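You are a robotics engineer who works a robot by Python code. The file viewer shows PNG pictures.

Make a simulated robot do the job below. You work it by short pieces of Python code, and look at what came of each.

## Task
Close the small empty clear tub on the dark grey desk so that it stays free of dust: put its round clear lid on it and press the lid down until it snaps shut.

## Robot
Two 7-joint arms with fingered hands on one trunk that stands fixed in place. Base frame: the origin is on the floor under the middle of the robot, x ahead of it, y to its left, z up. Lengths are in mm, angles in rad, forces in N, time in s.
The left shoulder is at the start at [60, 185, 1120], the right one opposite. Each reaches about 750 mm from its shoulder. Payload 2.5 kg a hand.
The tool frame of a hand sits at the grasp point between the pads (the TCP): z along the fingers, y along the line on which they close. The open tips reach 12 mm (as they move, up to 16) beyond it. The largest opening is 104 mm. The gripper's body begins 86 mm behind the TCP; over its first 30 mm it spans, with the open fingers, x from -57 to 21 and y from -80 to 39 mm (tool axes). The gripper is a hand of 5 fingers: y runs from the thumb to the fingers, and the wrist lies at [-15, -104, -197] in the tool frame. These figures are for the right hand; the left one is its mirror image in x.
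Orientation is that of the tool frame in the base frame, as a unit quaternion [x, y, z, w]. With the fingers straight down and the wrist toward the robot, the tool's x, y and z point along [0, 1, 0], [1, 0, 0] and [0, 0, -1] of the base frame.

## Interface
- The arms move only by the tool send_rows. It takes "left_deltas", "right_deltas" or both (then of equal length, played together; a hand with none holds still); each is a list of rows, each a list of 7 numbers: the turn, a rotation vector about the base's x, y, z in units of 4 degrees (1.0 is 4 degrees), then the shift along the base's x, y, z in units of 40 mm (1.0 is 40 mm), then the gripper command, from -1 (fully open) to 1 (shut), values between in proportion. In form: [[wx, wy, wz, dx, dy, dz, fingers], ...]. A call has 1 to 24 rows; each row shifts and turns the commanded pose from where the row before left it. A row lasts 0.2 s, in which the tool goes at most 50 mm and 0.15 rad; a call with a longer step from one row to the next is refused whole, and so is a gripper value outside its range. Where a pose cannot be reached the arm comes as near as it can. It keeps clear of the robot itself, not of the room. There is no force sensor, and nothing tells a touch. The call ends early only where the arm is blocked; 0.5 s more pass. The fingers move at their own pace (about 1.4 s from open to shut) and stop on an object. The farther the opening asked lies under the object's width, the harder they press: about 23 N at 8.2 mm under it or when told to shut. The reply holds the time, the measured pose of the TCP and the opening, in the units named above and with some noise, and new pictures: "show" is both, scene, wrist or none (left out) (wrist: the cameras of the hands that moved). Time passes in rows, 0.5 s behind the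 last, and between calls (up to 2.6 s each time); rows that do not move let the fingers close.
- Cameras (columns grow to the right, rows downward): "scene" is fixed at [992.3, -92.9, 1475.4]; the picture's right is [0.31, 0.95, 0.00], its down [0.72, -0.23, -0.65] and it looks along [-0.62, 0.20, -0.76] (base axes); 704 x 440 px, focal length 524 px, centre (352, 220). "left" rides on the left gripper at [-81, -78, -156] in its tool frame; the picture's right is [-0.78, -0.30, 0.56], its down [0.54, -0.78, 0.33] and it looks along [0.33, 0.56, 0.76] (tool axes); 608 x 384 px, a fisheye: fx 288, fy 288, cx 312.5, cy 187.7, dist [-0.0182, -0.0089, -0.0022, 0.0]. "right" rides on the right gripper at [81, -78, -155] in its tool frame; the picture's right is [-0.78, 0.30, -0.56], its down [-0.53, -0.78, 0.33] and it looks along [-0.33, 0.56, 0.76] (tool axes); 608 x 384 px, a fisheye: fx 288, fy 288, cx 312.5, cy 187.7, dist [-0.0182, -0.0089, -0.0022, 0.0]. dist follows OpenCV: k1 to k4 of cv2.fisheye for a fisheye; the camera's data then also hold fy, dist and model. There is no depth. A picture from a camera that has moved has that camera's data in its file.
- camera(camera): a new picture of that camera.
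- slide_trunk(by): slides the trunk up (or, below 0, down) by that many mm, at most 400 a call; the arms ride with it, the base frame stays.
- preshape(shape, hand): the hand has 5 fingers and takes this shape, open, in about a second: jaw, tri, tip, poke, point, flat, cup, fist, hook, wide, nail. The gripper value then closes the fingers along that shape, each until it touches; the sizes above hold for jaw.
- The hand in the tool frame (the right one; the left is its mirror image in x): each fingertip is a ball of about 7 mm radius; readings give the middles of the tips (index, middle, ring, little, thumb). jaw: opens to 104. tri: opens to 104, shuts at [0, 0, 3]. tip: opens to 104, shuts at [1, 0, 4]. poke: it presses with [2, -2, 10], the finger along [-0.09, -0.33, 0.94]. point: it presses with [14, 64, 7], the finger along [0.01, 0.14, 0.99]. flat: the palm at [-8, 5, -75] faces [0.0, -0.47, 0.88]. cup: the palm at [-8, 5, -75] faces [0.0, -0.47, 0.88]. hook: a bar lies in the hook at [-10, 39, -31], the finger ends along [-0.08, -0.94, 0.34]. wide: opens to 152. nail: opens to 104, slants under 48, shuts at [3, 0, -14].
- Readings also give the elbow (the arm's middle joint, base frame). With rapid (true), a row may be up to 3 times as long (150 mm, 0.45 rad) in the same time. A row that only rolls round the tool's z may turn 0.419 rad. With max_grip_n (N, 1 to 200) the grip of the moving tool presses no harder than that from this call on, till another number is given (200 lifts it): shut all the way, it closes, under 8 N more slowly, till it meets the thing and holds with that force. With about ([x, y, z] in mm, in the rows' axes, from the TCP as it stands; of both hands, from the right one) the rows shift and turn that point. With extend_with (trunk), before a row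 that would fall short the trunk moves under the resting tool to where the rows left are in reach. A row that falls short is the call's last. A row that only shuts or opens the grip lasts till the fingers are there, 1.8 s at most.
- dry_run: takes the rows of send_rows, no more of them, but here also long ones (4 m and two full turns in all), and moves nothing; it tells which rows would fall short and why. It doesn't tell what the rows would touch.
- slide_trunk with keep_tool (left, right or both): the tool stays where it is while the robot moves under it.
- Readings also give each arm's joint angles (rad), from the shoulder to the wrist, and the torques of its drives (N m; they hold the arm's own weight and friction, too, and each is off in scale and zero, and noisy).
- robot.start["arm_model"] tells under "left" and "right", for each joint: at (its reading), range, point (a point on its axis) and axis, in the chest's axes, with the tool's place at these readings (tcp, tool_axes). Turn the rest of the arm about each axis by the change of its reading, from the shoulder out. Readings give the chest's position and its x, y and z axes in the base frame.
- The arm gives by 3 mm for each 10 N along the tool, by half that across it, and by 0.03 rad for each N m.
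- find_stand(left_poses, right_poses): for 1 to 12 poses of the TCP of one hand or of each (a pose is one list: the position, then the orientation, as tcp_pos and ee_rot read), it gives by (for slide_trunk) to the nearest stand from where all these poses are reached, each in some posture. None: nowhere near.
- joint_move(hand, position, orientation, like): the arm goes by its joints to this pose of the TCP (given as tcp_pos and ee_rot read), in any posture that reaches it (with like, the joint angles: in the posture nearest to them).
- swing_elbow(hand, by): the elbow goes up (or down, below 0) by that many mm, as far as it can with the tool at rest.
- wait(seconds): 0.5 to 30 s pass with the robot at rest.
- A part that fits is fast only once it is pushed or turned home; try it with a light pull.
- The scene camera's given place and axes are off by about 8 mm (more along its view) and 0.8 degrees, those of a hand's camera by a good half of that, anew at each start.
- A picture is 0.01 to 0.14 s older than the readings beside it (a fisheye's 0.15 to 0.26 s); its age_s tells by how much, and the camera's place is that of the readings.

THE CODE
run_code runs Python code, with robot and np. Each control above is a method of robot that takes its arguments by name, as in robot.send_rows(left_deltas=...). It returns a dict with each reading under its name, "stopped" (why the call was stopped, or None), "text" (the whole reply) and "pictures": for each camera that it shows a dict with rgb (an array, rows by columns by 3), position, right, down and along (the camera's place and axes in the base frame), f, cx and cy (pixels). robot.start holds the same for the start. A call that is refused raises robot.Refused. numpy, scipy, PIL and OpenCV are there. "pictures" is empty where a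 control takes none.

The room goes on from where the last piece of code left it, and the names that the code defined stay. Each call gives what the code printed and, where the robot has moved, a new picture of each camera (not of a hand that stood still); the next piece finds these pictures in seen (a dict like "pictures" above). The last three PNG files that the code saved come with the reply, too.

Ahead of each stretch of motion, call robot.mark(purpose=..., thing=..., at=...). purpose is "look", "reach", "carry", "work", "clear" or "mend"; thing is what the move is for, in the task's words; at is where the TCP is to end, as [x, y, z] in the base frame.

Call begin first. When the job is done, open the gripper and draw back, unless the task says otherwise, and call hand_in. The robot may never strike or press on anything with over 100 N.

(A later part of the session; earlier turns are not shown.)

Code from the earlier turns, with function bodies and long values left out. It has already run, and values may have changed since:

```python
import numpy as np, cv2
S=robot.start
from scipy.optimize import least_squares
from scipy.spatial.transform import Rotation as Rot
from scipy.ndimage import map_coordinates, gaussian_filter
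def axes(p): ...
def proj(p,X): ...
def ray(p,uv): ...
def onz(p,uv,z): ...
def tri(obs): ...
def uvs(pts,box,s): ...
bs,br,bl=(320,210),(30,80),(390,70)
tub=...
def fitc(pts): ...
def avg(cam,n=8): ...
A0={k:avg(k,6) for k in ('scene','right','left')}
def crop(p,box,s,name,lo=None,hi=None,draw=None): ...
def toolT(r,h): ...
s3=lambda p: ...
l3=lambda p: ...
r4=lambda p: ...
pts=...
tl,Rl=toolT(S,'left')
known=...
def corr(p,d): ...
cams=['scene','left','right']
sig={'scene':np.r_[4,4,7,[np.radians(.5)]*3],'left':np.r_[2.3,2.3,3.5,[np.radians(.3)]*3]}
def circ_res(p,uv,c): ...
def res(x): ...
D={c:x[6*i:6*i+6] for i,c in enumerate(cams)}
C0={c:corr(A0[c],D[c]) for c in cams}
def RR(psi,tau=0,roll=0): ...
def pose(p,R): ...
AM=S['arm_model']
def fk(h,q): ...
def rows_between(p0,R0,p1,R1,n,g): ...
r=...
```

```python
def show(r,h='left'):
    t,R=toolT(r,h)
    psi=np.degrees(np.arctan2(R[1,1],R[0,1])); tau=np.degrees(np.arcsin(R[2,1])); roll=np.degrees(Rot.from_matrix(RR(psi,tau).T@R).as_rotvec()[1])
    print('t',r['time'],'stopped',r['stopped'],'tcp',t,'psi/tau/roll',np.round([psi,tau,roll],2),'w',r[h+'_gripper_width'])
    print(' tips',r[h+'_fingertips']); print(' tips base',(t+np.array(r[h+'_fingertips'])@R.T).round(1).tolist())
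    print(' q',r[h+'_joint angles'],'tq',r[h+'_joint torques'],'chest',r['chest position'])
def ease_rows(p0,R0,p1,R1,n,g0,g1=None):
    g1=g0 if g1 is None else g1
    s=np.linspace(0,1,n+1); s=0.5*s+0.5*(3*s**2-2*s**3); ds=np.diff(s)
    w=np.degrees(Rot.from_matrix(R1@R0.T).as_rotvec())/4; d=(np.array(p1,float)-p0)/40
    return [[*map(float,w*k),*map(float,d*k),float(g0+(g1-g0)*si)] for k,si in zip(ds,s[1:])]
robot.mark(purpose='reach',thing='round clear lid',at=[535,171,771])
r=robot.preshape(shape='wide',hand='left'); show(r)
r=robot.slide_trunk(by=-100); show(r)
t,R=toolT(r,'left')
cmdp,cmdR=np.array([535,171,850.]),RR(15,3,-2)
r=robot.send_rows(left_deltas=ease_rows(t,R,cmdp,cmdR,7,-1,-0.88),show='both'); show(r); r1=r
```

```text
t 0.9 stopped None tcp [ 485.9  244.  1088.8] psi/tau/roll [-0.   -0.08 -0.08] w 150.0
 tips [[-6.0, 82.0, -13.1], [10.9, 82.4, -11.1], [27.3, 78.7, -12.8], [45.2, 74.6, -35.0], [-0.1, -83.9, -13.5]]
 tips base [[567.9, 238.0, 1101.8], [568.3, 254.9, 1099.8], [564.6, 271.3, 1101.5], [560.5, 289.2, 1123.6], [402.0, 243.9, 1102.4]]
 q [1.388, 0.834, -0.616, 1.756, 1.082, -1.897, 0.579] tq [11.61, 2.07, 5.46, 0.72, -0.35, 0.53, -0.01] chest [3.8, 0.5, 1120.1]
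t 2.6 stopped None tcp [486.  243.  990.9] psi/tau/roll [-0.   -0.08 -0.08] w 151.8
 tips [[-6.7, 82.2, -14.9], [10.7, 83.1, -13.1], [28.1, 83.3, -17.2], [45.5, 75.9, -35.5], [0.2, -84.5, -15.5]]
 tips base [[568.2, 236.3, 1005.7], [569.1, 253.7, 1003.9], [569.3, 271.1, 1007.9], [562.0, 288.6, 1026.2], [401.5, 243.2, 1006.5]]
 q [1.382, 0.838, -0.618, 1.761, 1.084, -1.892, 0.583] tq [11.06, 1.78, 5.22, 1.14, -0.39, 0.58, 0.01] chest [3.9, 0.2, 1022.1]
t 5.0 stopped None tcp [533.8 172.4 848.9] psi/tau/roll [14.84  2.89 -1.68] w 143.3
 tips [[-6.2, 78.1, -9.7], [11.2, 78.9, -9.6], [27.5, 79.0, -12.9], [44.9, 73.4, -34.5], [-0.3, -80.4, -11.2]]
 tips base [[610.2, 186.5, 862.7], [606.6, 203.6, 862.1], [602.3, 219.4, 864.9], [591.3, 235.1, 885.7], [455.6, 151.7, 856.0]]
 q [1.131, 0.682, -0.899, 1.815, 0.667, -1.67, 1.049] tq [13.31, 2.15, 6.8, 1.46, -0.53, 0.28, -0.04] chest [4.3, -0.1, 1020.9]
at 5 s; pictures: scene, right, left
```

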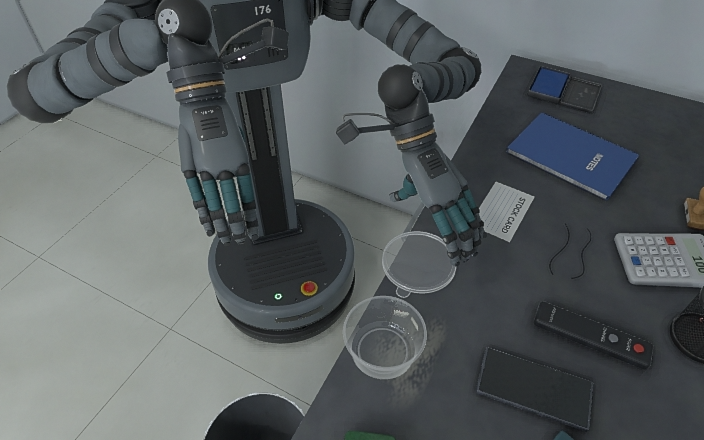

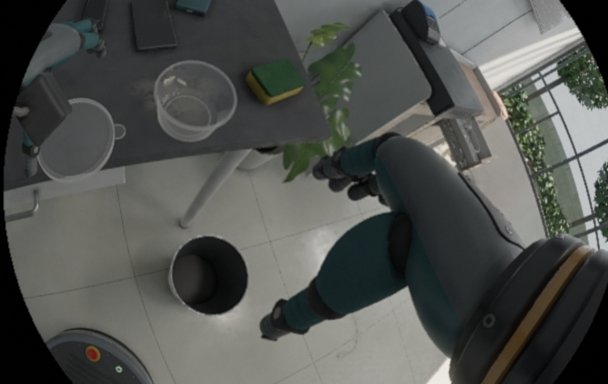

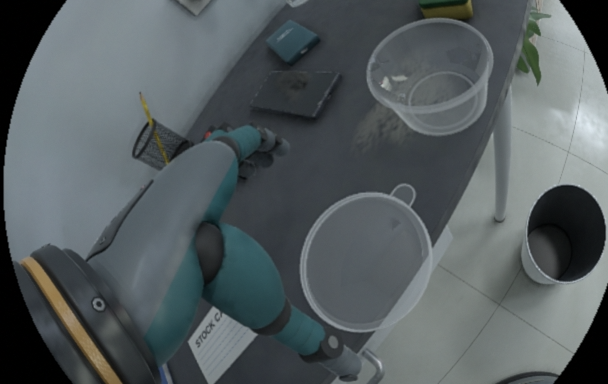

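```python
A1={k:avg(k,6) for k in ('scene','right','left')}
crop(A1['left'],(290,170,450,345),6,'l.png',40,200)
crop(A1['left'],(355,5,505,145),7,'l2.png',40,200)
crop(A1['right'],(10,40,260,200),5,'r.png',30,190)
print({k:v for k,v in A1['left'].items() if k!='rgb'})
print(robot.camera(camera='left').keys())
```

```text
{'position': array([ 471.8,   76.7, 1001.4]), 'right': array([-0.0566, -0.8348, -0.5476]), 'down': array([-0.8664,  0.3136, -0.3886]), 'along': array([ 0.4962,  0.4525, -0.741 ]), 'f': 288.0, 'cx': 312.5, 'cy': 187.7, 'fy': 288.0, 'dist': array([-0.0182, -0.0089, -0.0022,  0.    ]), 'model': 'fisheye', 'age_s': 0.253}
dict_keys(['stopped', 'text', 'taken', 'pictures'])
at 5 s; pictures: l.png, l2.png, r.png
```

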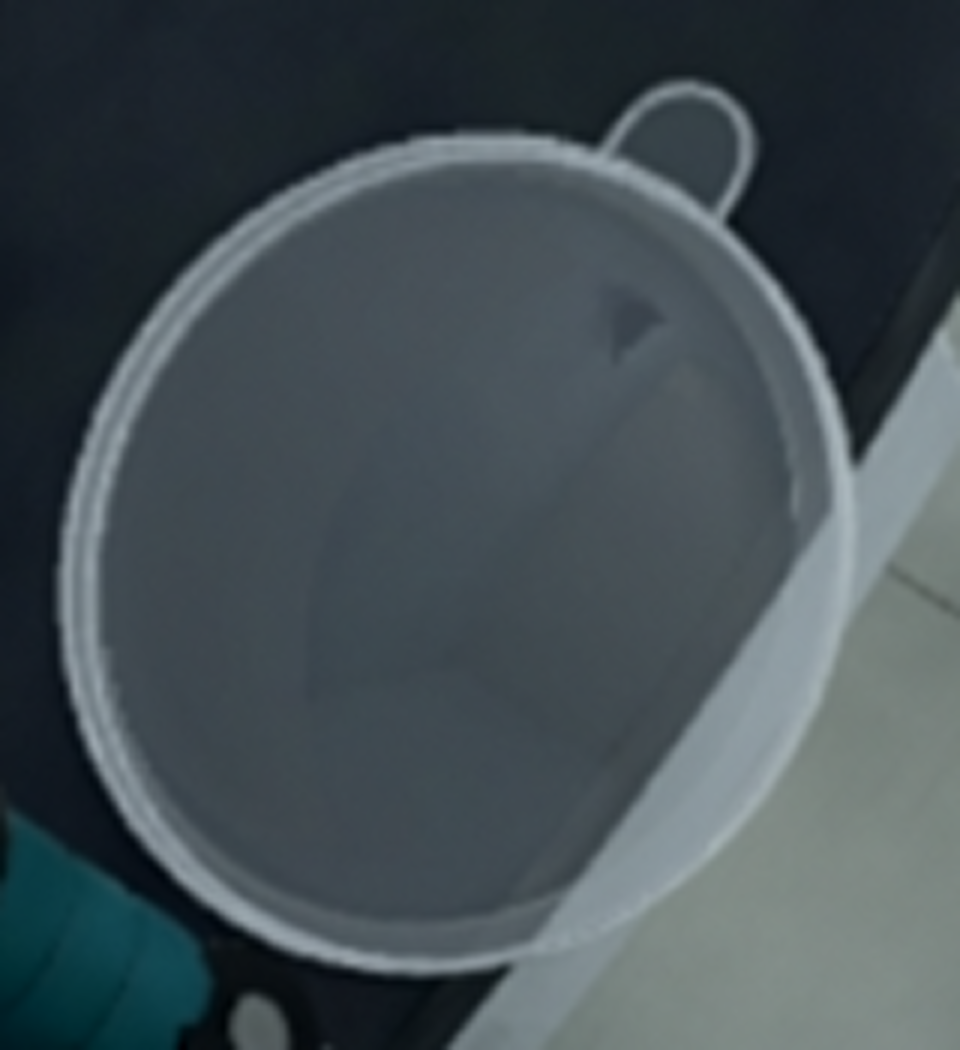

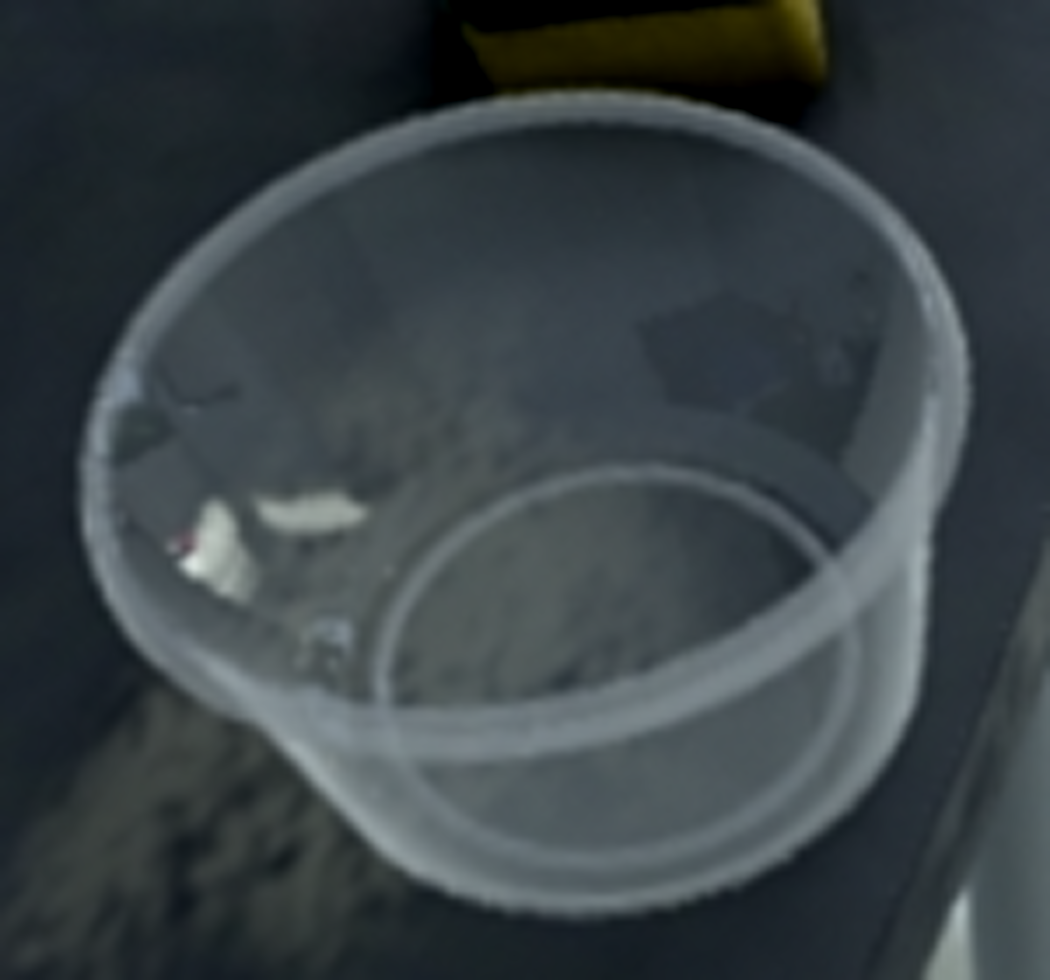

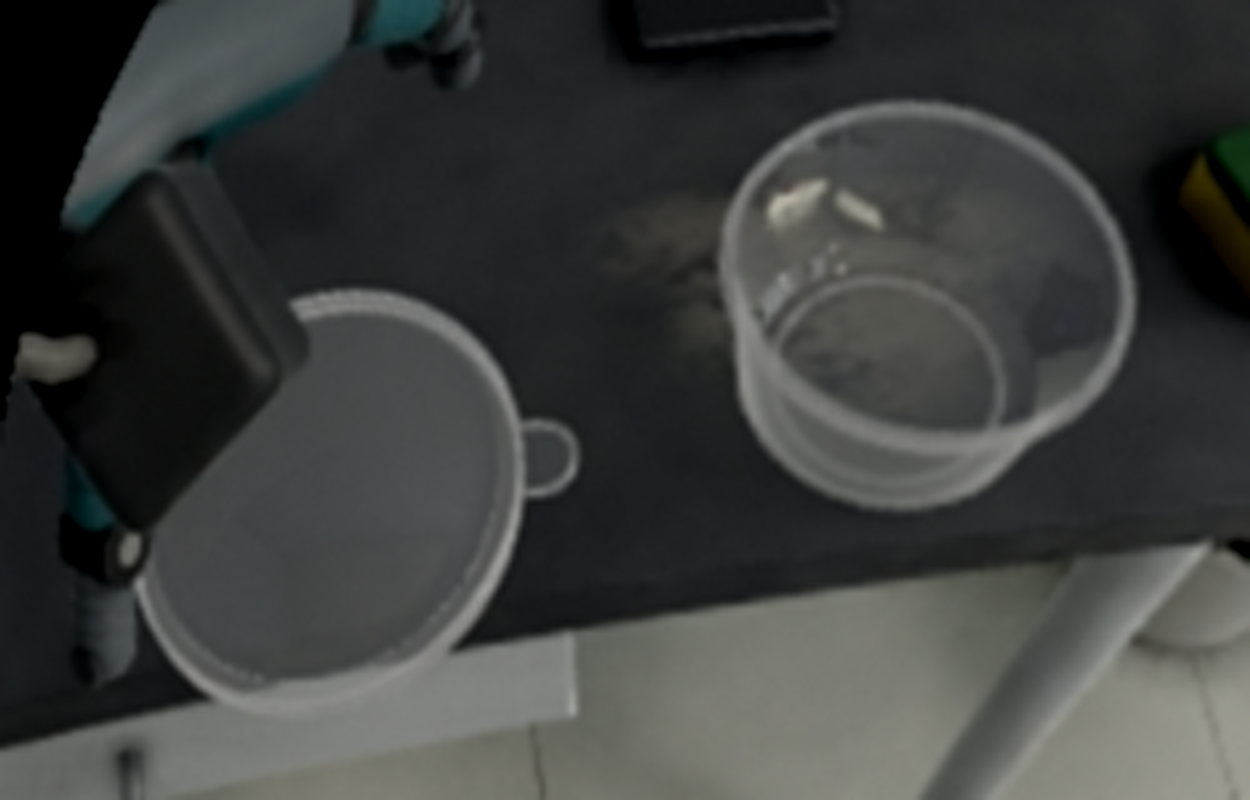

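```python
crop(A1['left'],(170,0,400,200),5,'l.png',10,180)
crop(A1['left'],(170,230,400,384),5,'l2.png',10,220)
crop(A1['scene'],(370,150,510,300),7,'s.png',10,220)
for h in ('left',):
    t,R=toolT(r1,h); T=t+np.array(r1[h+'_fingertips'])@R.T
    print(proj(corr(A1['left'],D['left']),T).round(1),proj(A1['left'],T).round(1),proj(C0['scene'],T).round(1),proj(corr(A1['right'],D['right']),T).round(1))
```

```text
[[284.4 144.5]
 [267.9 157. ]
 [250.6 167.2]
 [217.  175. ]
 [352.7 363.9]] [[282.2 147. ]
 [265.9 159.1]
 [249.  168.9]
 [216.  176.4]
 [345.7 362.1]] [[454.2 260.9]
 [463.7 256.3]
 [472.5 250.3]
 [481.3 233.3]
 [393.7 195.7]] [[102.7  49.2]
 [ 92.7  45.5]
 [ 83.3  40.7]
 [ 70.3  28.6]
 [ 30.7 164.5]]
at 5 s; pictures: l.png, l2.png, s.png
```

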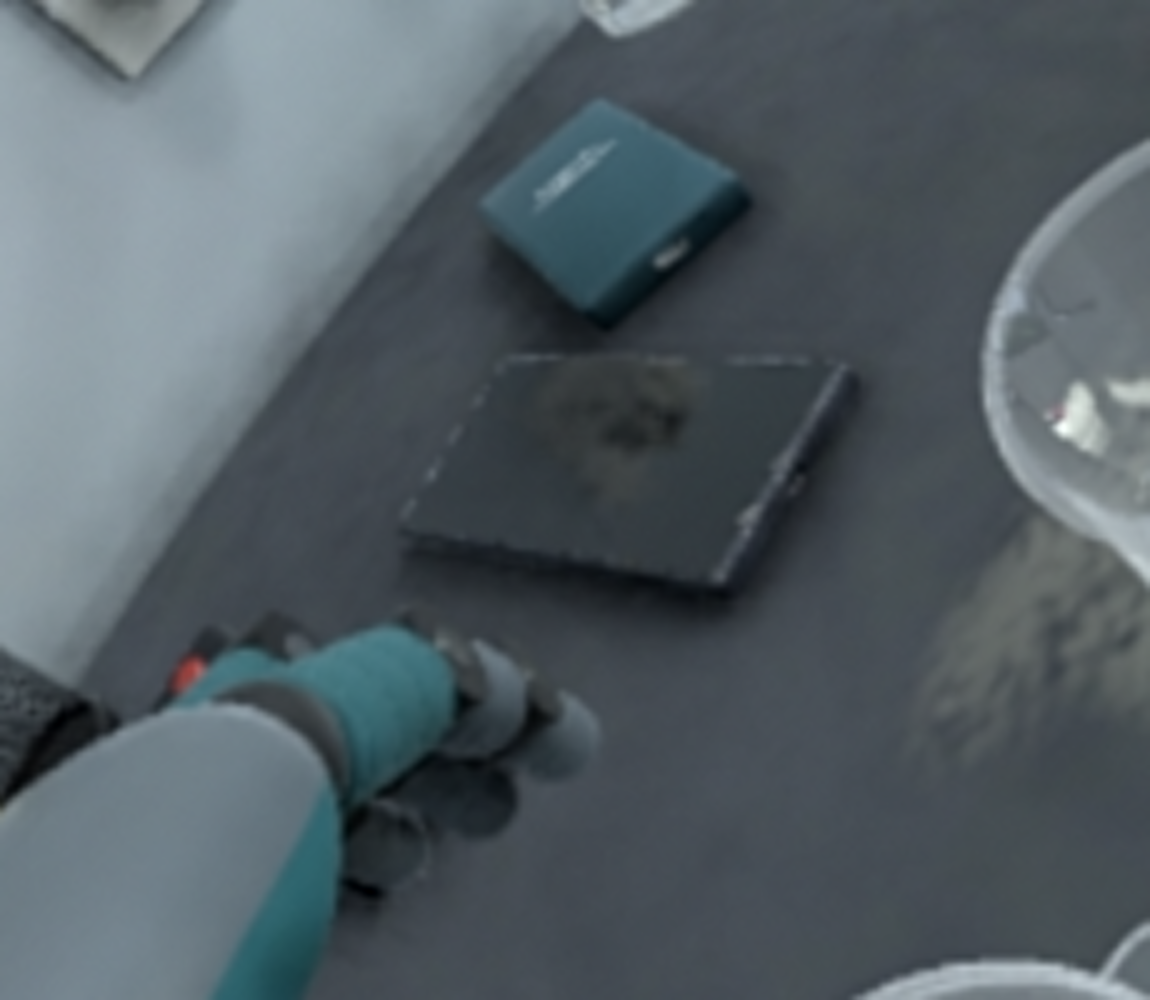

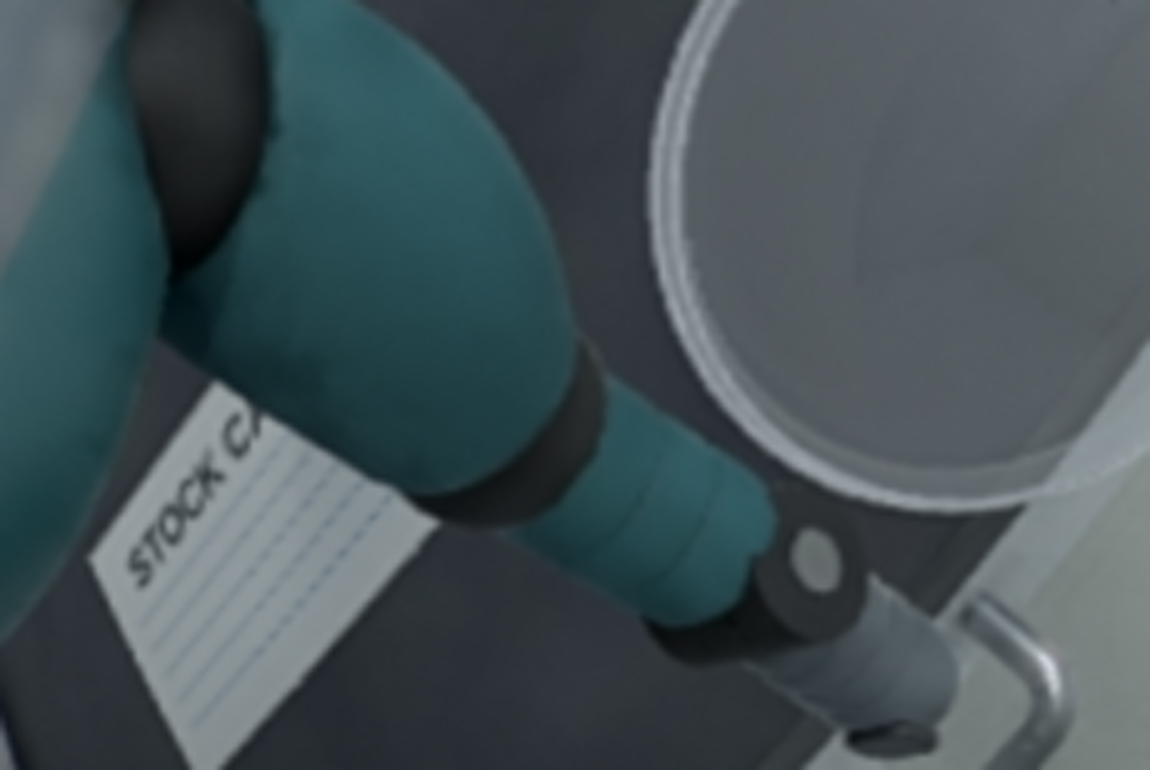

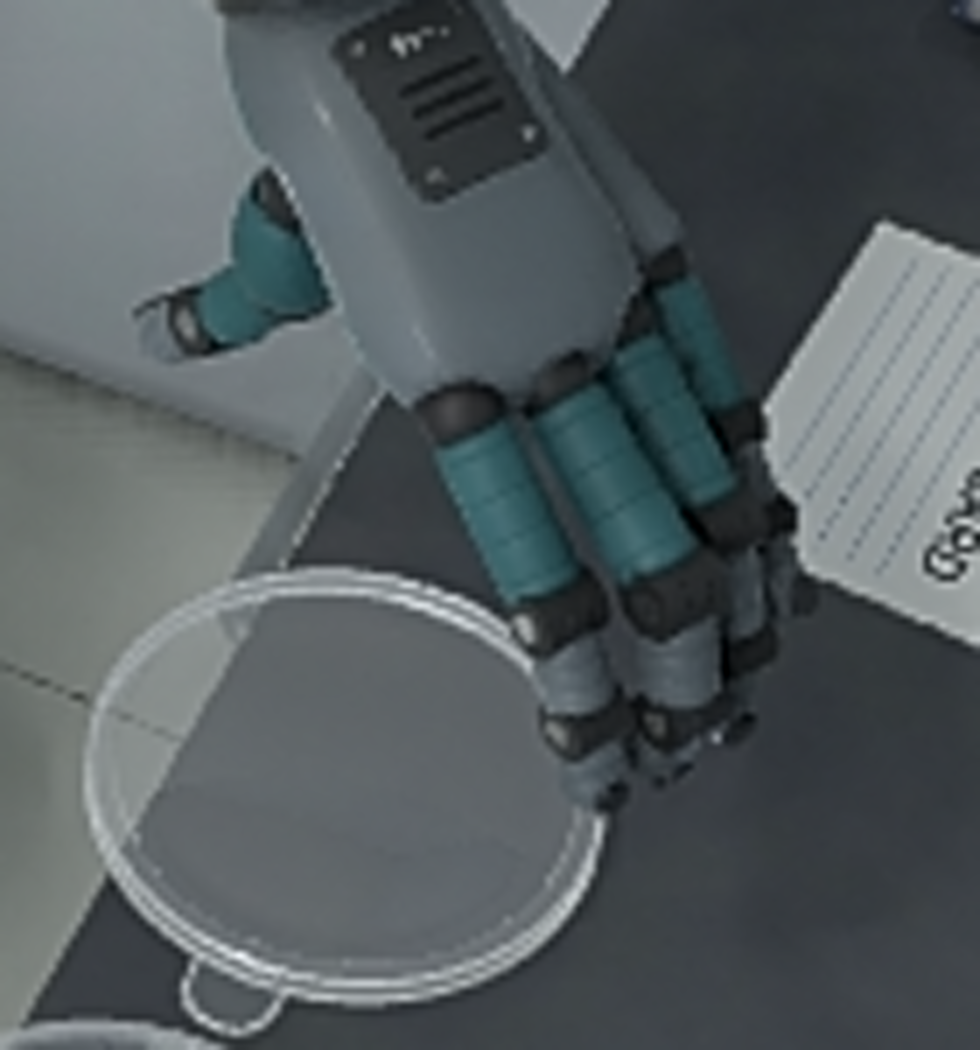

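```python
def circ3(c,ang): return np.c_[c[0]+c[3]*np.cos(ang),c[1]+c[3]*np.sin(ang),np.full(len(ang),c[2])]
def band(p,c,angs,half,minc=18):
    g=p['rgb'].astype(float).mean(2); out=[]
    for a in angs:
        u0,u1,u2=proj(p,circ3(c,np.array([a,a-.02,a+.02]))); tg=(u2-u1); tg/=np.linalg.norm(tg); n=np.array([tg[1],-tg[0]])
        if n@(u0-proj(p,c[:3])[0])<0: n=-n
        s=np.arange(-half,half+.01,.1)
        pr=np.mean([map_coordinates(g,[u0[1]+s*n[1]+k*tg[1],u0[0]+s*n[0]+k*tg[0]],order=3,mode='nearest') for k in (-1,0,1)],0)
        bi,bo=np.median(pr[:10]),np.median(pr[-10:]); pk=pr[8:-8].max()
        if pk-max(bi,bo)<minc: continue
        ii=np.where(pr>(pk+bi)/2)[0]; io=np.where(pr>(pk+bo)/2)[0]
        si,so=s[ii[0]],s[io[-1]]
        if si<-half+.8 or so>half-.8: continue
        out.append((a,*(u0+n*(si+so)/2),so-si,*(u0+n*so),*(u0+n*si)))
    return np.array(out)
views={'s0':('scene',A0['scene']),'l0':('left',A0['left']),'r0':('right',A0['right']),'l1':('left',A1['left']),'r1':('right',A1['right'])}
la=lambda p:uvs([p],(170,0),5)[0]; lb=lambda p:uvs([p],(170,230),5)[0]
PT={n:({c[0]+'0':uv for c,uv in o.items()},z) for n,(o,z) in pts.items() if n not in('foot',)}
PT['cardD']=({'s0':s3((344,319)),'l1':lb((87,558))},0.3)
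PT['tab'][0].update({'l1':uvs([(682,150)],(290,170),6)[0],'r1':uvs([(541,458)],(10,40),5)[0]})
PT['port']=({'r0':r4((708,184)),'l0':l3((367,264)),'l1':la((670,256))},None)
PT['ph1']=({'s0':s3((203,771)),'l0':l3((468,402)),'r0':r4((532,345)),'l1':la((719,578)),'r1':uvs([(645,42)],(10,40),5)[0]},None)
PT['ph2']=({'s0':s3((173,902)),'l0':l3((484,311)),'r0':r4((663,322)),'l1':la((843,363)),'r1':uvs([(832,22)],(10,40),5)[0]},None)
PT['led'][0]['r1']=np.array([119.5,369.3])
KN=[('s0',X,uv,1.5) for c,X,uv in known]
t,R=toolT(r1,'left'); T=t+np.array(r1['left_fingertips'])@R.T
KN+=[('l1',T[0],la((556,735)),1.2),('l1',T[1],la((476,797)),1.2),('l1',T[2],la((388,850)),1.5),('l1',T[4],lb((905,675)),1.5),
     ('s0',T[0],uvs([(597,782)],(370,150),7)[0],1.0),('s0',T[4],uvs([(163,333)],(370,150),7)[0],1.0),('r1',T[0],uvs([(457,65)],(10,40),5)[0],1.0),('r1',T[4],uvs([(104,645)],(10,40),5)[0],1.5)]
circs={'lid':np.array([535.5,171.5,771,61.]),'tub':np.array([667.8,59.1,828.5,56.3]),'foot':np.array([667.8,58.5,772.6,36.])}
CO={}
def solve(D0):
    vn=list(views); pn=list(PT); cn=list(circs)
    X0=np.array([tri([(corr(views[v][1],D0[views[v][0]]),uv) for v,uv in PT[n][0].items()])[0] for n in pn])
    nv=len(vn)
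    def unpack(x):
        Dd={c:x[6*i:6*i+6] for i,c in enumerate(cams)}; E=x[18:18+6*nv].reshape(-1,6); k=18+6*nv
        C={v:corr(views[v][1],Dd[views[v][0]]+E[i]) for i,v in enumerate(vn)}
        return Dd,E,C,x[k],dict(zip(cn,x[k+1:k+1+4*len(cn)].reshape(-1,4))),x[k+1+4*len(cn):].reshape(-1,3)
    def res(x):
        Dd,E,C,zd,cc,X=unpack(x); r=[]
        for c in cams: r+=list(Dd[c]/sig[c])
        r+=list((E/np.r_[.5,.5,.5,[.002]*3]).ravel())
        for n,Xn in zip(pn,X):
            for v,uv in PT[n][0].items(): r+=list((proj(C[v],Xn)[0]-uv)/0.5)
            if PT[n][1] is not None: r.append((Xn[2]-zd-PT[n][1])/0.5)
        for v,Xk,uv,s in KN: r+=list((proj(C[v],Xk)[0]-uv)/s)
        for (v,n),uv in CO.items():
            r+=list(circ_res(C[v],uv,cc[n])/(np.linalg.norm(cc[n][:3]-C[v]['position'])/C[v]['f']*0.6))
        r+=list((cc['foot'][:2]-cc['tub'][:2])/0.3)
        return np.array(r)
    x0=np.r_[np.concatenate([D0[c] for c in cams]),np.zeros(6*nv),767,np.concatenate([circs[n] for n in cn]),X0.ravel()]
    sol=least_squares(res,x0,x_scale='jac',loss='soft_l1'); sd=np.sqrt(np.diag(np.linalg.inv(sol.jac.T@sol.jac)))
    Dd,E,C,zd,cc,X=unpack(sol.x); k=18+6*nv
    print('cost',sol.cost,len(sol.fun),'desk',zd.round(2),sd[k].round(2),{n:c.round(2).tolist() for n,c in cc.items()},sd[k+1:k+9].round(2))
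    print({n:Xn.round(1).tolist() for n,Xn in zip(pn,X)}); print({c:d.round(4).tolist() for c,d in Dd.items()})
    return Dd,C,zd,cc
CO[('s0','tub')]=tub['scene'];CO[('l0','tub')]=tub['left'];CO[('r0','tub')]=tub['right']
CO[('s0','foot')]=uvs([(235,830),(290,735),(380,712),(480,752),(521,850)],bs,6)
CO[('l1','foot')]=uvs([(382,680),(450,540),(640,470),(790,520),(855,640),(790,785),(600,857),(450,810)],(355,5),7)
D,C,zd,cc=solve(D); circs.update({k:v for k,v in cc.items() if k!='lid'})
```

```text
Traceback (most recent call last):
  File "code12", line 61, in <module>
    D,C,zd,cc=solve(D); circs.update({k:v for k,v in cc.items() if k!='lid'})
              ~~~~~^^^
  File "code12", line 53, in solve
    sol=least_squares(res,x0,x_scale='jac',loss='soft_l1'); sd=np.sqrt(np.diag(np.linalg.inv(sol.jac.T@sol.jac)))
                                                                               ~~~~~~~~~~~~~^^^^^^^^^^^^^^^^^^^
numpy.linalg.LinAlgError: Singular matrix
at 5 s; pictures: none, as the robot has not moved
```

```python
BD={}
def extract(C,vs,names=('lid','tub','foot')):
    for v in vs:
        p=C[v]; 
        for n in names:
            c=circs[n]; sc=p['f']/np.linalg.norm(c[:3]-p['position'])
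            angs=np.radians(np.arange(0,360,12 if n!='foot' else 20))
            b=band(p,c,angs,(4+5*sc if n!='foot' else 3+2*sc),18 if n!='foot' else 8)
            if len(b)==0: continue
            if n=='lid': b=b[np.abs((np.degrees(b[:,0])-315+180)%360-180)>16]
            e=circ_res(p,b[:,1:3],c); ok=np.abs(e-np.median(e))<3.0
            b=b[ok]; BD[(v,n)]=b; CO[(v,n)]=b[:,1:3]
C={v:corr(p,D[c]) for v,(c,p) in views.items()}
for it in range(3):
    extract(C,views)
    D,C,zd,cc=solve(D); circs.update(cc)
for (v,n),uv in CO.items():
    e=circ_res(C[v],uv,circs[n]); print(v,n,len(uv),e.mean().round(2),e.std().round(2))
crop(A1['left'],(290,5,510,345),3,'l.png',30,220,draw=[(CO[('l1',n)],(255,0,0)) for n in circs]+[(proj(C['l1'],circ3(circs[n],np.arange(0,6.28,.3))),(0,255,0)) for n in circs])
print(np.c_[np.degrees(BD[('l1','lid')][:,0]),BD[('l1','lid')][:,3]].round(1).tolist())
```

```text
cost 66.359758419757 411 desk 773.77 1.37 {'lid': [535.04, 171.33, 777.57, 60.05], 'tub': [666.53, 58.91, 830.9, 55.87], 'foot': [666.57, 58.81, 775.34, 35.13]} [0.61 0.76 1.04 0.21 0.81 0.64 0.9  0.2 ]
{'cardA': [485.4, 286.5, 774.0], 'cardB': [544.5, 334.9, 774.2], 'cardC': [405.2, 384.2, 774.1], 'str1': [624.9, 368.0, 774.6], 'str2': [642.5, 393.1, 774.8], 'red': [785.2, 402.1, 793.8], 'grey': [761.0, 376.6, 794.4], 'nb1': [509.7, 555.5, 780.4], 'nb2': [436.0, 675.0, 786.8], 'tab': [581.8, 123.9, 775.9], 'led': [165.1, -42.1, 227.6], 'cardD': [463.0, 433.0, 774.3], 'port': [862.1, 207.9, 781.6], 'ph1': [712.7, 201.7, 783.6], 'ph2': [766.5, 159.9, 782.2]}
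{'scene': [-0.944, 2.175, -1.4682, 0.0041, 0.0021, 0.0024], 'left': [-0.2922, -1.2417, 4.0701, -0.0044, -0.0014, 0.0119], 'right': [3.0253, 0.6809, 0.6001, 0.0022, -0.001, 0.0041]}
cost 58.1261350433887 433 desk 773.9 1.36 {'lid': [534.99, 171.39, 777.58, 60.05], 'tub': [666.53, 58.96, 830.64, 55.93], 'foot': [666.57, 58.79, 775.01, 35.22]} [0.6  0.74 1.04 0.21 0.8  0.63 0.9  0.2 ]
{'cardA': [485.4, 286.6, 774.1], 'cardB': [544.5, 334.9, 774.3], 'cardC': [405.2, 384.3, 774.2], 'str1': [624.9, 368.0, 774.7], 'str2': [642.5, 393.1, 774.9], 'red': [785.2, 402.1, 793.7], 'grey': [761.0, 376.6, 794.5], 'nb1': [509.8, 555.5, 780.6], 'nb2': [436.1, 674.9, 787.1], 'tab': [581.8, 123.9, 775.9], 'led': [164.5, -42.0, 227.2], 'cardD': [463.0, 433.1, 774.4], 'port': [862.0, 207.8, 781.7], 'ph1': [712.6, 201.7, 783.5], 'ph2': [766.4, 160.0, 782.1]}
{'scene': [-0.8496, 2.3335, -1.5899, 0.0044, 0.0021, 0.0024], 'left': [-0.1099, -1.1754, 4.0485, -0.0043, -0.0019, 0.0125], 'right': [3.3576, 0.4287, 0.7769, 0.0017, -0.0018, 0.0039]}
cost 57.956245776914024 432 desk 773.87 1.36 {'lid': [535.0, 171.36, 777.57, 60.05], 'tub': [666.56, 58.94, 830.64, 55.92], 'foot': [666.59, 58.78, 775.08, 35.18]} [0.6  0.74 1.04 0.21 0.8  0.63 0.9  0.2 ]
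{'cardA': [485.4, 286.6, 774.1], 'cardB': [544.5, 334.9, 774.3], 'cardC': [405.2, 384.2, 774.2], 'str1': [624.9, 368.0, 774.7], 'str2': [642.5, 393.1, 774.9], 'red': [785.2, 402.1, 793.7], 'grey': [761.0, 376.6, 794.5], 'nb1': [509.8, 555.5, 780.6], 'nb2': [436.1, 674.9, 787.0], 'tab': [581.8, 123.9, 775.8], 'led': [164.5, -42.1, 227.1], 'cardD': [463.1, 433.0, 774.4], 'port': [862.0, 207.8, 781.6], 'ph1': [712.6, 201.7, 783.5], 'ph2': [766.4, 159.9, 782.1]}
{'scene': [-0.7612, 2.287, -1.6285, 0.0043, 0.002, 0.0025], 'left': [-0.1676, -1.1786, 4.0547, -0.0043, -0.0017, 0.0124], 'right': [3.4231, 0.4124, 0.7869, 0.0017, -0.0019, 0.0039]}
s0 tub 22 -0.08 0.87
l0 tub 19 0.06 0.54
r0 tub 21 0.09 0.82
s0 foot 10 -0.17 0.48
l1 foot 9 -0.02 0.12
s0 lid 27 0.0 0.3
l0 lid 19 -0.12 0.5
l0 foot 9 0.28 0.56
r0 lid 20 -0.08 0.12
r0 foot 6 0.08 0.15
l1 lid 22 0.03 0.26
l1 tub 28 0.0 0.26
r1 lid 12 0.04 0.19
r1 tub 22 -0.02 0.33
r1 foot 6 -0.04 0.14
[[0.0, 5.4], [12.0, 5.6], [24.0, 5.9], [36.0, 6.1], [48.0, 6.2], [60.0, 6.2], [72.0, 6.2], [84.0, 6.4], [96.0, 6.6], [108.0, 5.7], [120.0, 5.4], [132.0, 4.8], [144.0, 4.0], [156.0, 3.5], [168.0, 2.8], [180.0, 1.9], [216.0, 2.3], [252.0, 13.1], [276.0, 3.1], [288.0, 2.7], [336.0, 4.2], [348.0, 4.5]]
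at 5 s; pictures: l.png
```

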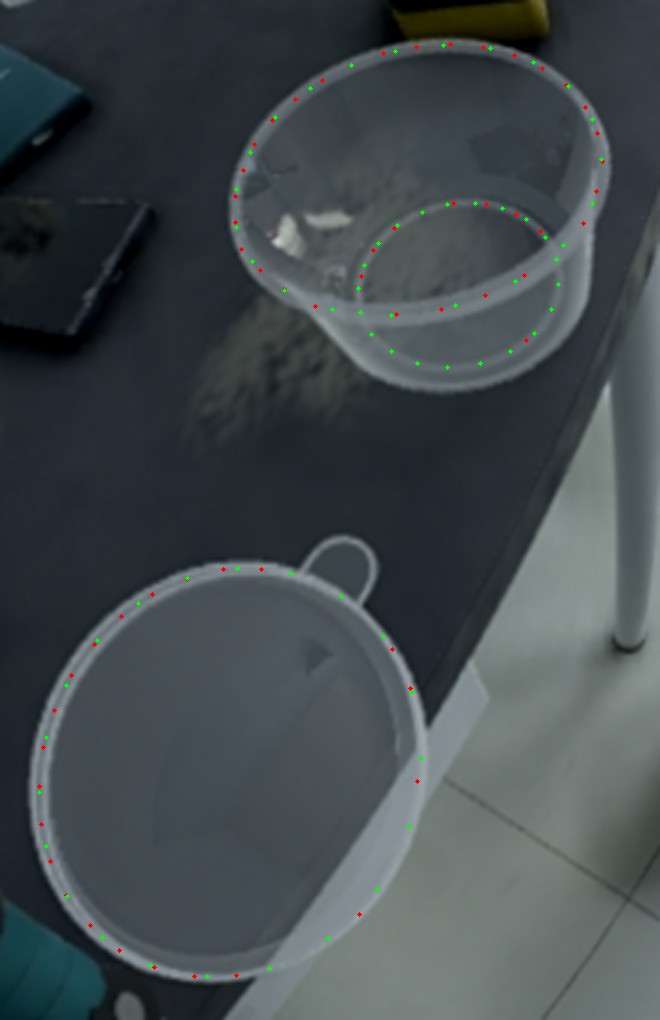

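```python
Rg=RR(15,2.5,0)
pg=np.array([535.0,171.4,778.0])-4*Rg[:,0]*[1,1,0]+0.7*Rg[:,1]*[1,1,0]
robot.mark(purpose='reach',thing='round clear lid',at=pg.round(1).tolist())
t,R=toolT(r1,'left')
r=robot.send_rows(left_deltas=ease_rows(t,R,pg,Rg,5,-0.88,-0.83),show='both'); show(r); r2=r; print(pg)
A2={k:avg(k,4) for k in ('scene','right','left')}
crop(A2['left'],(200,90,480,384),4,'l.png',20,200)
crop(A2['scene'],(360,190,500,320),8,'s.png',20,220)
crop(A2['right'],(10,60,160,200),7,'r.png',10,190)
```

```text
t 6.5 stopped None tcp [536.4 168.6 778.1] psi/tau/roll [15.29  2.8  -0.46] w 140.0
 tips [[-6.0, 77.2, -9.1], [10.9, 77.4, -7.8], [27.2, 77.1, -10.8], [45.6, 72.2, -33.5], [0.3, -78.1, -9.1]]
 tips base [[611.9, 183.1, 791.0], [607.7, 199.5, 789.6], [603.0, 215.1, 792.4], [592.3, 231.4, 814.7], [460.6, 148.3, 783.4]]
 q [0.993, 0.663, -0.969, 1.772, 0.529, -1.543, 1.098] tq [12.24, 1.95, 6.39, 2.26, -0.6, 0.33, -0.05] chest [4.3, -0.1, 1020.9]
[536.71078072 167.71729759 778.        ]
at 6 s; pictures: scene, left, l.png, s.png, r.png
```

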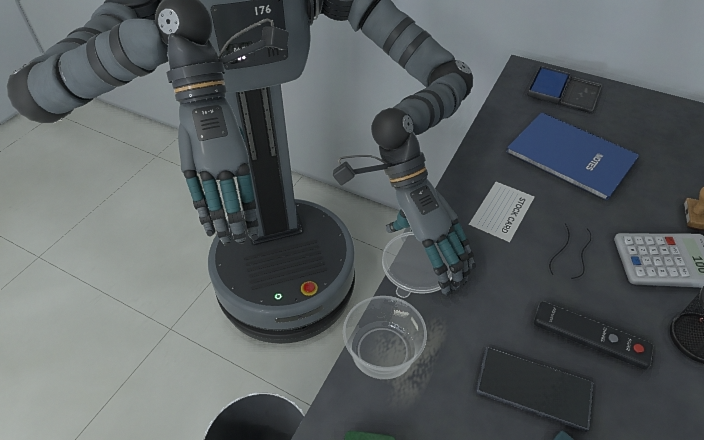

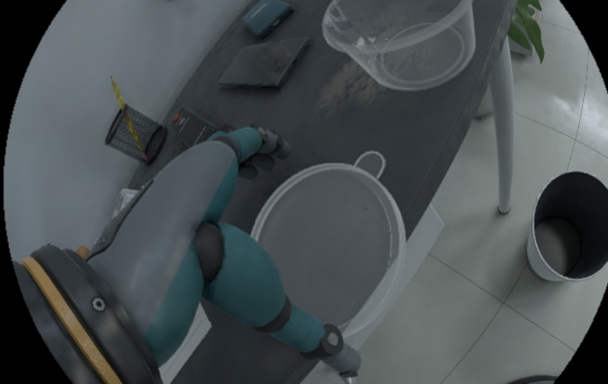

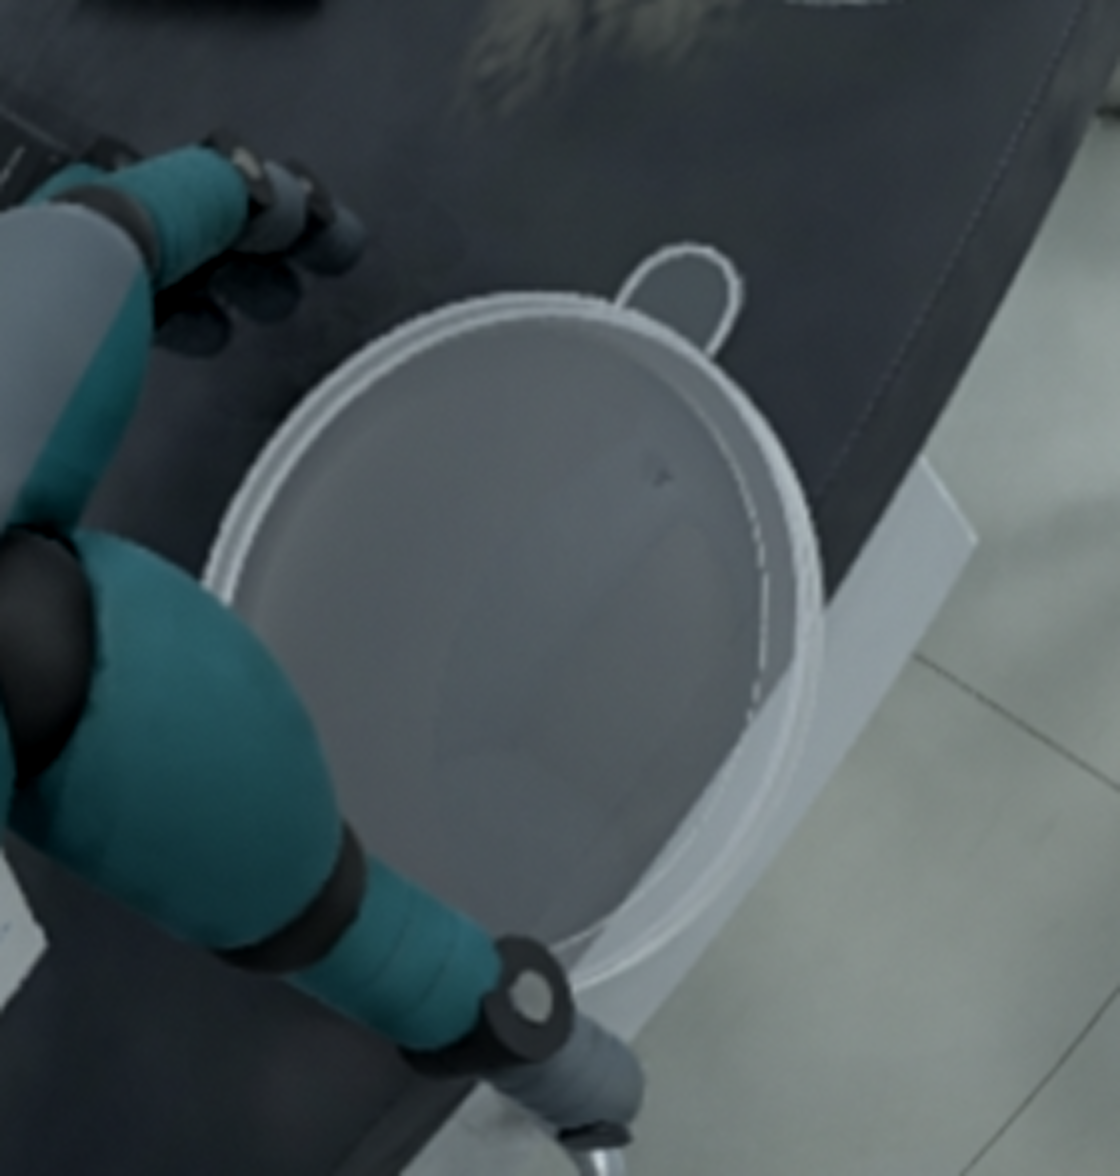

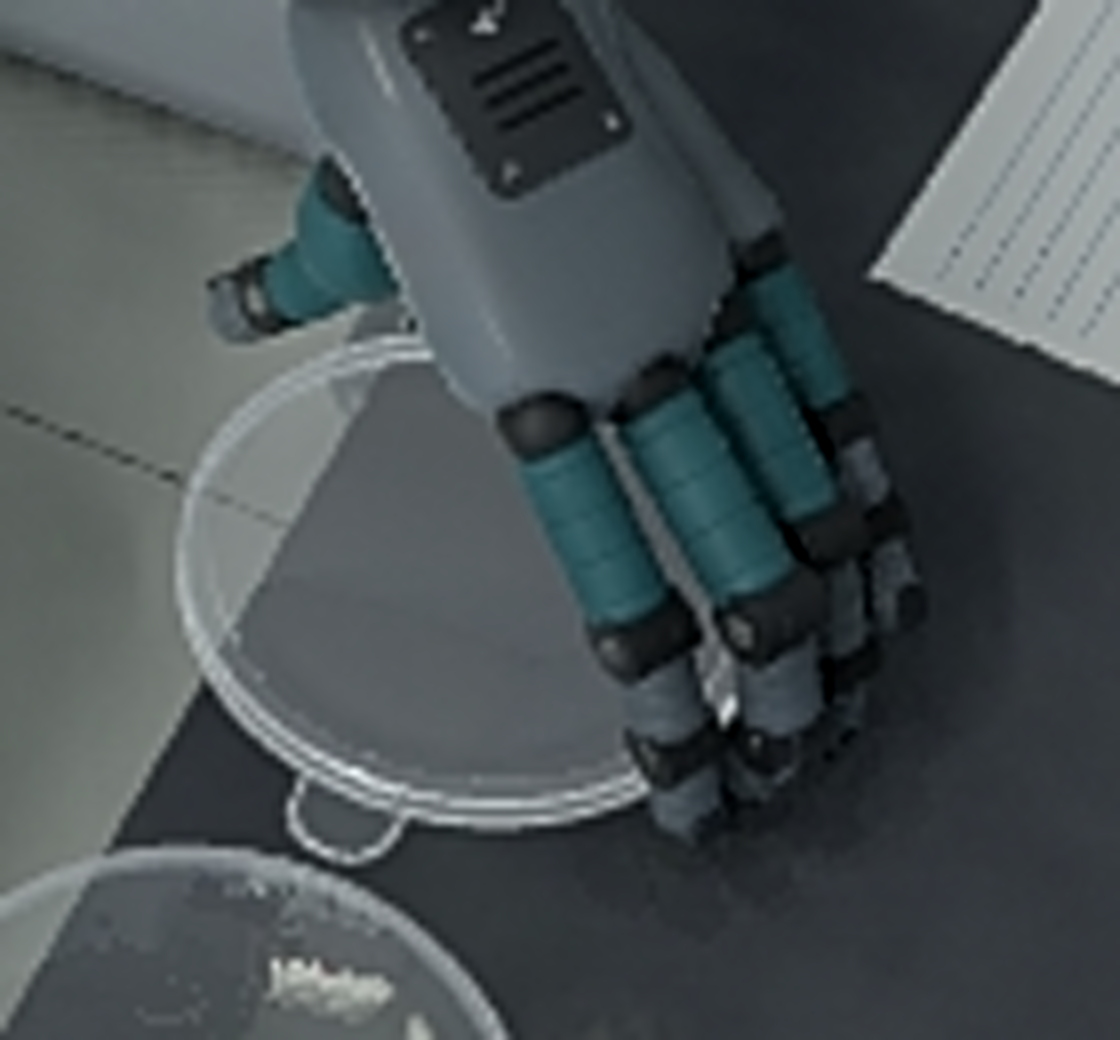

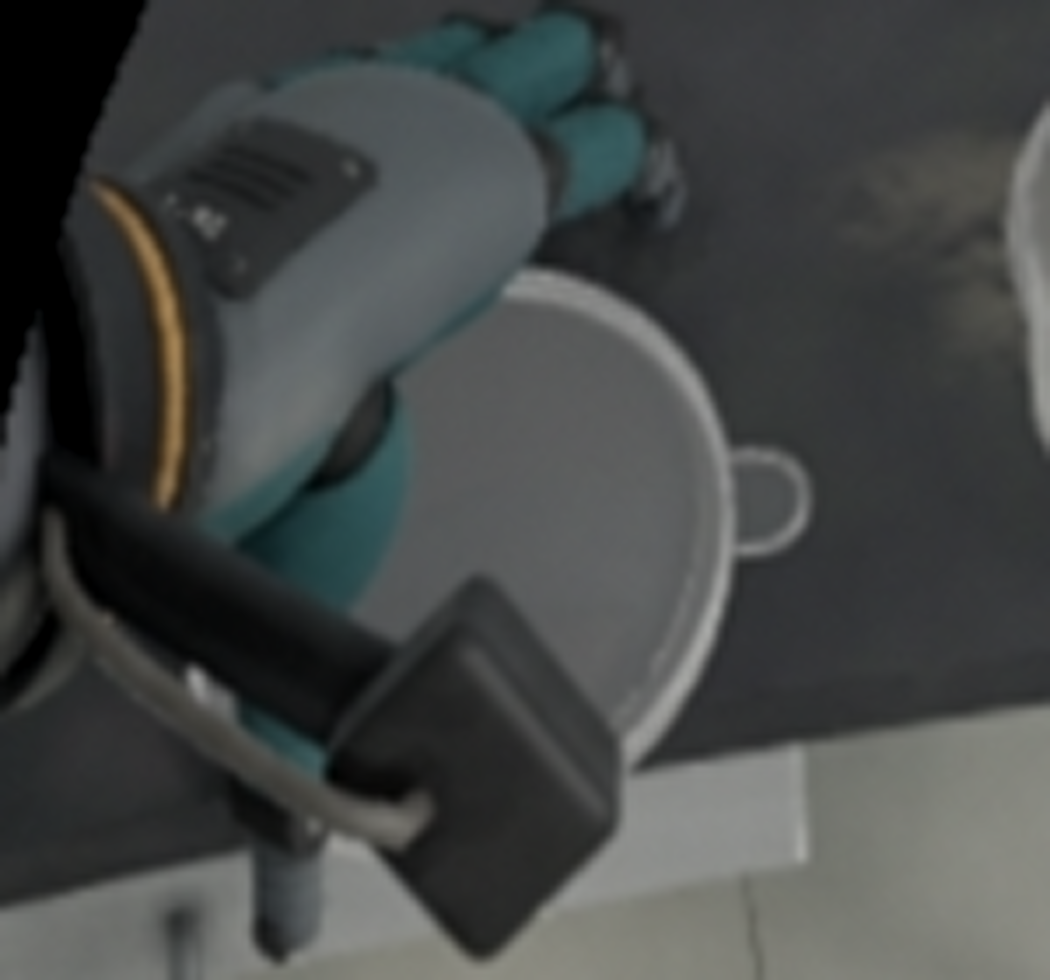

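```python
views['l2']=('left',A2['left'])
lc=lambda p:uvs([p],(200,90),4)[0]
PT['tab'][0]['l2']=lc((686,300)); PT['cardA'][0]['l2']=lc((48,945))
PT['drawer']=({'l2':lc((977,541)),'l1':uvs([(490,700)],(290,5),3)[0],'r1':uvs([(577,714)],(10,40),5)[0],'r0':r4((506,803))},None)
t,R=toolT(r2,'left'); T=t+np.array(r2['left_fingertips'])@R.T
KN+=[('l2',T[0],lc((329,240)),1.5),('l2',T[1],lc((267,288)),1.5),('l2',T[2],lc((197,323)),1.5),('l2',T[4],lc((597,1085)),1.5),
 ('s0',T[0],uvs([(683,808)],(360,190),8)[0],1.0),('s0',T[4],uvs([(238,315)],(360,190),8)[0],1.0)]
C['l2']=corr(A2['left'],D['left'])
for it in range(2):
    extract(C,['l2'])
    D,C,zd,cc=solve(D); circs.update(cc)
for (v,n),uv in CO.items():
    e=circ_res(C[v],uv,circs[n]); print(v,n,len(uv),e.mean().round(2),e.std().round(2))
for v,X,uv,s in KN: print(v,(proj(C[v],X)[0]-uv).round(1))
print('lid in tool',R.T@(circs['lid'][:3]-t))
B,e=tri([(C['l2'],lc((531,996))),(C['s0'],uvs([(254,300)],(360,190),8)[0]),(C['r1'],uvs([(316,825)],(10,60),7)[0])]); print('thumb joint',R.T@(B-t),e)
B,e=tri([(C['l2'],lc((303,183))),(C['s0'],uvs([(648,754)],(360,190),8)[0])]); print('index dip',R.T@(B-t),e)
```

```text
cost 103.94625847557434 497 desk 771.54 1.11 {'lid': [534.81, 171.93, 775.51, 60.34], 'tub': [666.84, 58.92, 829.5, 55.98], 'foot': [666.94, 58.67, 772.88, 35.54]} [0.48 0.61 0.85 0.18 0.68 0.59 0.78 0.18]
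{'cardA': [485.4, 287.6, 771.7], 'cardB': [544.5, 336.3, 772.0], 'cardC': [404.4, 385.9, 771.8], 'str1': [625.2, 369.5, 772.3], 'str2': [642.9, 394.7, 772.5], 'red': [786.2, 403.8, 791.5], 'grey': [761.9, 378.0, 792.4], 'nb1': [509.5, 558.2, 777.9], 'nb2': [435.5, 678.5, 784.2], 'tab': [581.9, 124.0, 773.4], 'led': [161.1, -43.0, 220.1], 'cardD': [462.3, 435.3, 772.1], 'port': [863.1, 208.5, 779.8], 'ph1': [713.2, 202.3, 781.7], 'ph2': [767.2, 160.4, 780.2], 'drawer': [563.3, 99.2, 656.2]}
{'scene': [-0.8849, 1.8946, -3.6397, 0.0032, 0.0022, 0.0034], 'left': [0.1544, -0.8769, 3.4429, -0.0041, -0.0032, 0.013], 'right': [3.7996, 0.3084, 0.5103, 0.0005, -0.0024, 0.0028]}
cost 106.49857210636472 505 desk 771.38 1.11 {'lid': [534.74, 171.87, 775.4, 60.42], 'tub': [667.07, 58.89, 829.08, 56.11], 'foot': [667.07, 58.61, 772.9, 35.46]} [0.47 0.62 0.87 0.18 0.69 0.59 0.78 0.18]
{'cardA': [485.1, 287.8, 771.6], 'cardB': [544.3, 336.4, 771.8], 'cardC': [404.0, 386.2, 771.6], 'str1': [625.1, 369.7, 772.2], 'str2': [642.8, 395.0, 772.4], 'red': [786.3, 404.1, 791.1], 'grey': [762.0, 378.4, 792.0], 'nb1': [509.2, 558.6, 777.6], 'nb2': [435.0, 679.0, 784.1], 'tab': [581.9, 124.0, 773.3], 'led': [160.3, -43.4, 219.6], 'cardD': [462.1, 435.4, 771.9], 'port': [863.6, 208.7, 779.0], 'ph1': [713.3, 202.4, 781.3], 'ph2': [767.4, 160.5, 779.8], 'drawer': [562.9, 98.8, 656.5]}
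{'scene': [-0.3623, 2.6887, -4.5446, 0.0041, 0.0014, 0.0033], 'left': [-0.6774, -1.3673, 3.2706, -0.0062, -0.0006, 0.0128], 'right': [4.1843, 0.2017, 0.3832, 0.0002, -0.0027, 0.0023]}
s0 tub 22 0.01 0.87
l0 tub 19 0.09 0.55
r0 tub 21 0.12 0.83
s0 foot 10 -0.23 0.51
l1 foot 9 -0.01 0.14
s0 lid 27 -0.04 0.27
l0 lid 19 -0.16 0.49
l0 foot 9 0.21 0.57
r0 lid 20 -0.1 0.12
r0 foot 6 -0.02 0.16
l1 lid 22 0.08 0.25
l1 tub 28 0.01 0.26
r1 lid 12 0.04 0.22
r1 tub 22 0.01 0.32
r1 foot 6 -0.09 0.1
l2 lid 13 -0.09 0.39
l2 tub 16 -0.5 1.32
l2 foot 14 -0.01 0.37
s0 [-0.9  0.8]
s0 [0.7 0.1]
s0 [-0.8  0.1]
s0 [-0.   1.1]
s0 [-1.8 -0.6]
s0 [0.5 0.6]
l1 [-0.5 -1. ]
l1 [-0.8 -0.9]
l1 [-0.3 -1.3]
l1 [-3.   0.7]
s0 [-0.8  0.5]
s0 [ 0.3 -0.1]
r1 [ 0.1 -0.6]
r1 [ 0.3 -0.8]
l2 [ 1.5 -0.1]
l2 [2.3 1. ]
l2 [3.  2.8]
l2 [0.8 0.6]
s0 [0.8 0.2]
s0 [ 0.6 -0.5]
lid in tool [ 3.61772428 -0.86842675  2.63335459]
thumb joint [ -6.66362134 -64.84085214 -28.74490317] [array([1.9, 2.3]), array([ 0.3, -0.1]), array([ 0.3, -1.1])]
index dip [-14.64183621  72.59168673 -28.99742126] [array([ 0.8, -0.3]), array([ 0.3, -0.3])]
at 6 s; pictures: none, as the robot has not moved
```

```python
robot.mark(purpose='reach',thing='round clear lid',at=[536.4,168.6,775.0])
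r=robot.send_rows(left_deltas=[[0,0,0,0,0,-3.0/40,-0.83],[0,0,0,0,0,0,-0.40],[0,0,0,0,0,0,-0.40],[0,0,0,0,0,0,-0.40]],max_grip_n=7,show='both'); show(r); r3=r; print(r['text'])
A3={k:avg(k,3) for k in ('scene','right','left')}
crop(A3['left'],(200,90,480,384),4,'l.png',20,200)
crop(A3['scene'],(360,190,500,320),8,'s.png',20,220)
crop(A3['right'],(10,60,160,200),7,'r.png',10,190)
```

```text
t 8.3 stopped None tcp [537.5 168.3 776.5] psi/tau/roll [15.38  2.89 -0.39] w 115.2
 tips [[-6.2, 63.9, 1.2], [10.8, 65.2, 2.1], [28.1, 60.8, -0.9], [43.6, 53.5, -17.3], [-0.9, -67.7, -3.1]]
 tips base [[600.7, 179.3, 778.6], [597.5, 196.0, 777.6], [588.6, 211.5, 780.3], [576.6, 224.4, 796.2], [472.4, 149.5, 776.2]]
 q [0.99, 0.66, -0.972, 1.766, 0.52, -1.538, 1.098] tq [10.9, 1.74, 5.2, 1.6, -0.3, 0.06, 0.0] chest [4.2, -0.2, 1021.2]
time: 8.3
left_tcp_pos: [537.5, 168.3, 776.5]
left_ee_rot: [0.606, 0.795, 0.018, 0.018]
left_gripper_width: 115.2
left_shape: wide
left_fingertips: [[-6.2, 63.9, 1.2], [10.8, 65.2, 2.1], [28.1, 60.8, -0.9], [43.6, 53.5, -17.3], [-0.9, -67.7, -3.1]]
left_joint angles: [0.99, 0.66, -0.972, 1.766, 0.52, -1.538, 1.098]
left_joint torques: [10.9, 1.74, 5.2, 1.6, -0.3, 0.06, 0.0]
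left_elbow: [252.0, 335.7, 905.5]
right_tcp_pos: [504.5, -91.1, 972.5]
right_ee_rot: [0.707, 0.708, -0.001, -0.001]
right_gripper_width: 103.6
right_shape: jaw
right_fingertips: [[5.7, 58.1, 2.8], [-10.5, 59.1, 4.5], [-28.5, 59.3, -1.2], [-42.7, 55.9, -19.2], [0.2, -58.8, 1.9]]
right_joint angles: [1.684, 0.553, -1.15, 1.703, -2.005, 1.737, -2.126]
right_joint torques: [10.85, -0.5, 5.39, 0.01, -0.74, -0.24, 0.15]
right_elbow: [299.0, -311.7, 1058.5]
left joints allow a turn about the tool's z of: [2.094, -1.745]
trunk travel left (down, up): [-575.0, 275.0]
chest position: [4.2, -0.2, 1021.2]
chest axes: [[1.0, 0.0, -0.0037], [0.0, 1.0, -0.0001], [0.0037, 0.0001, 1.0]]
at 8 s; pictures: scene, left, l.png, s.png, r.png
```

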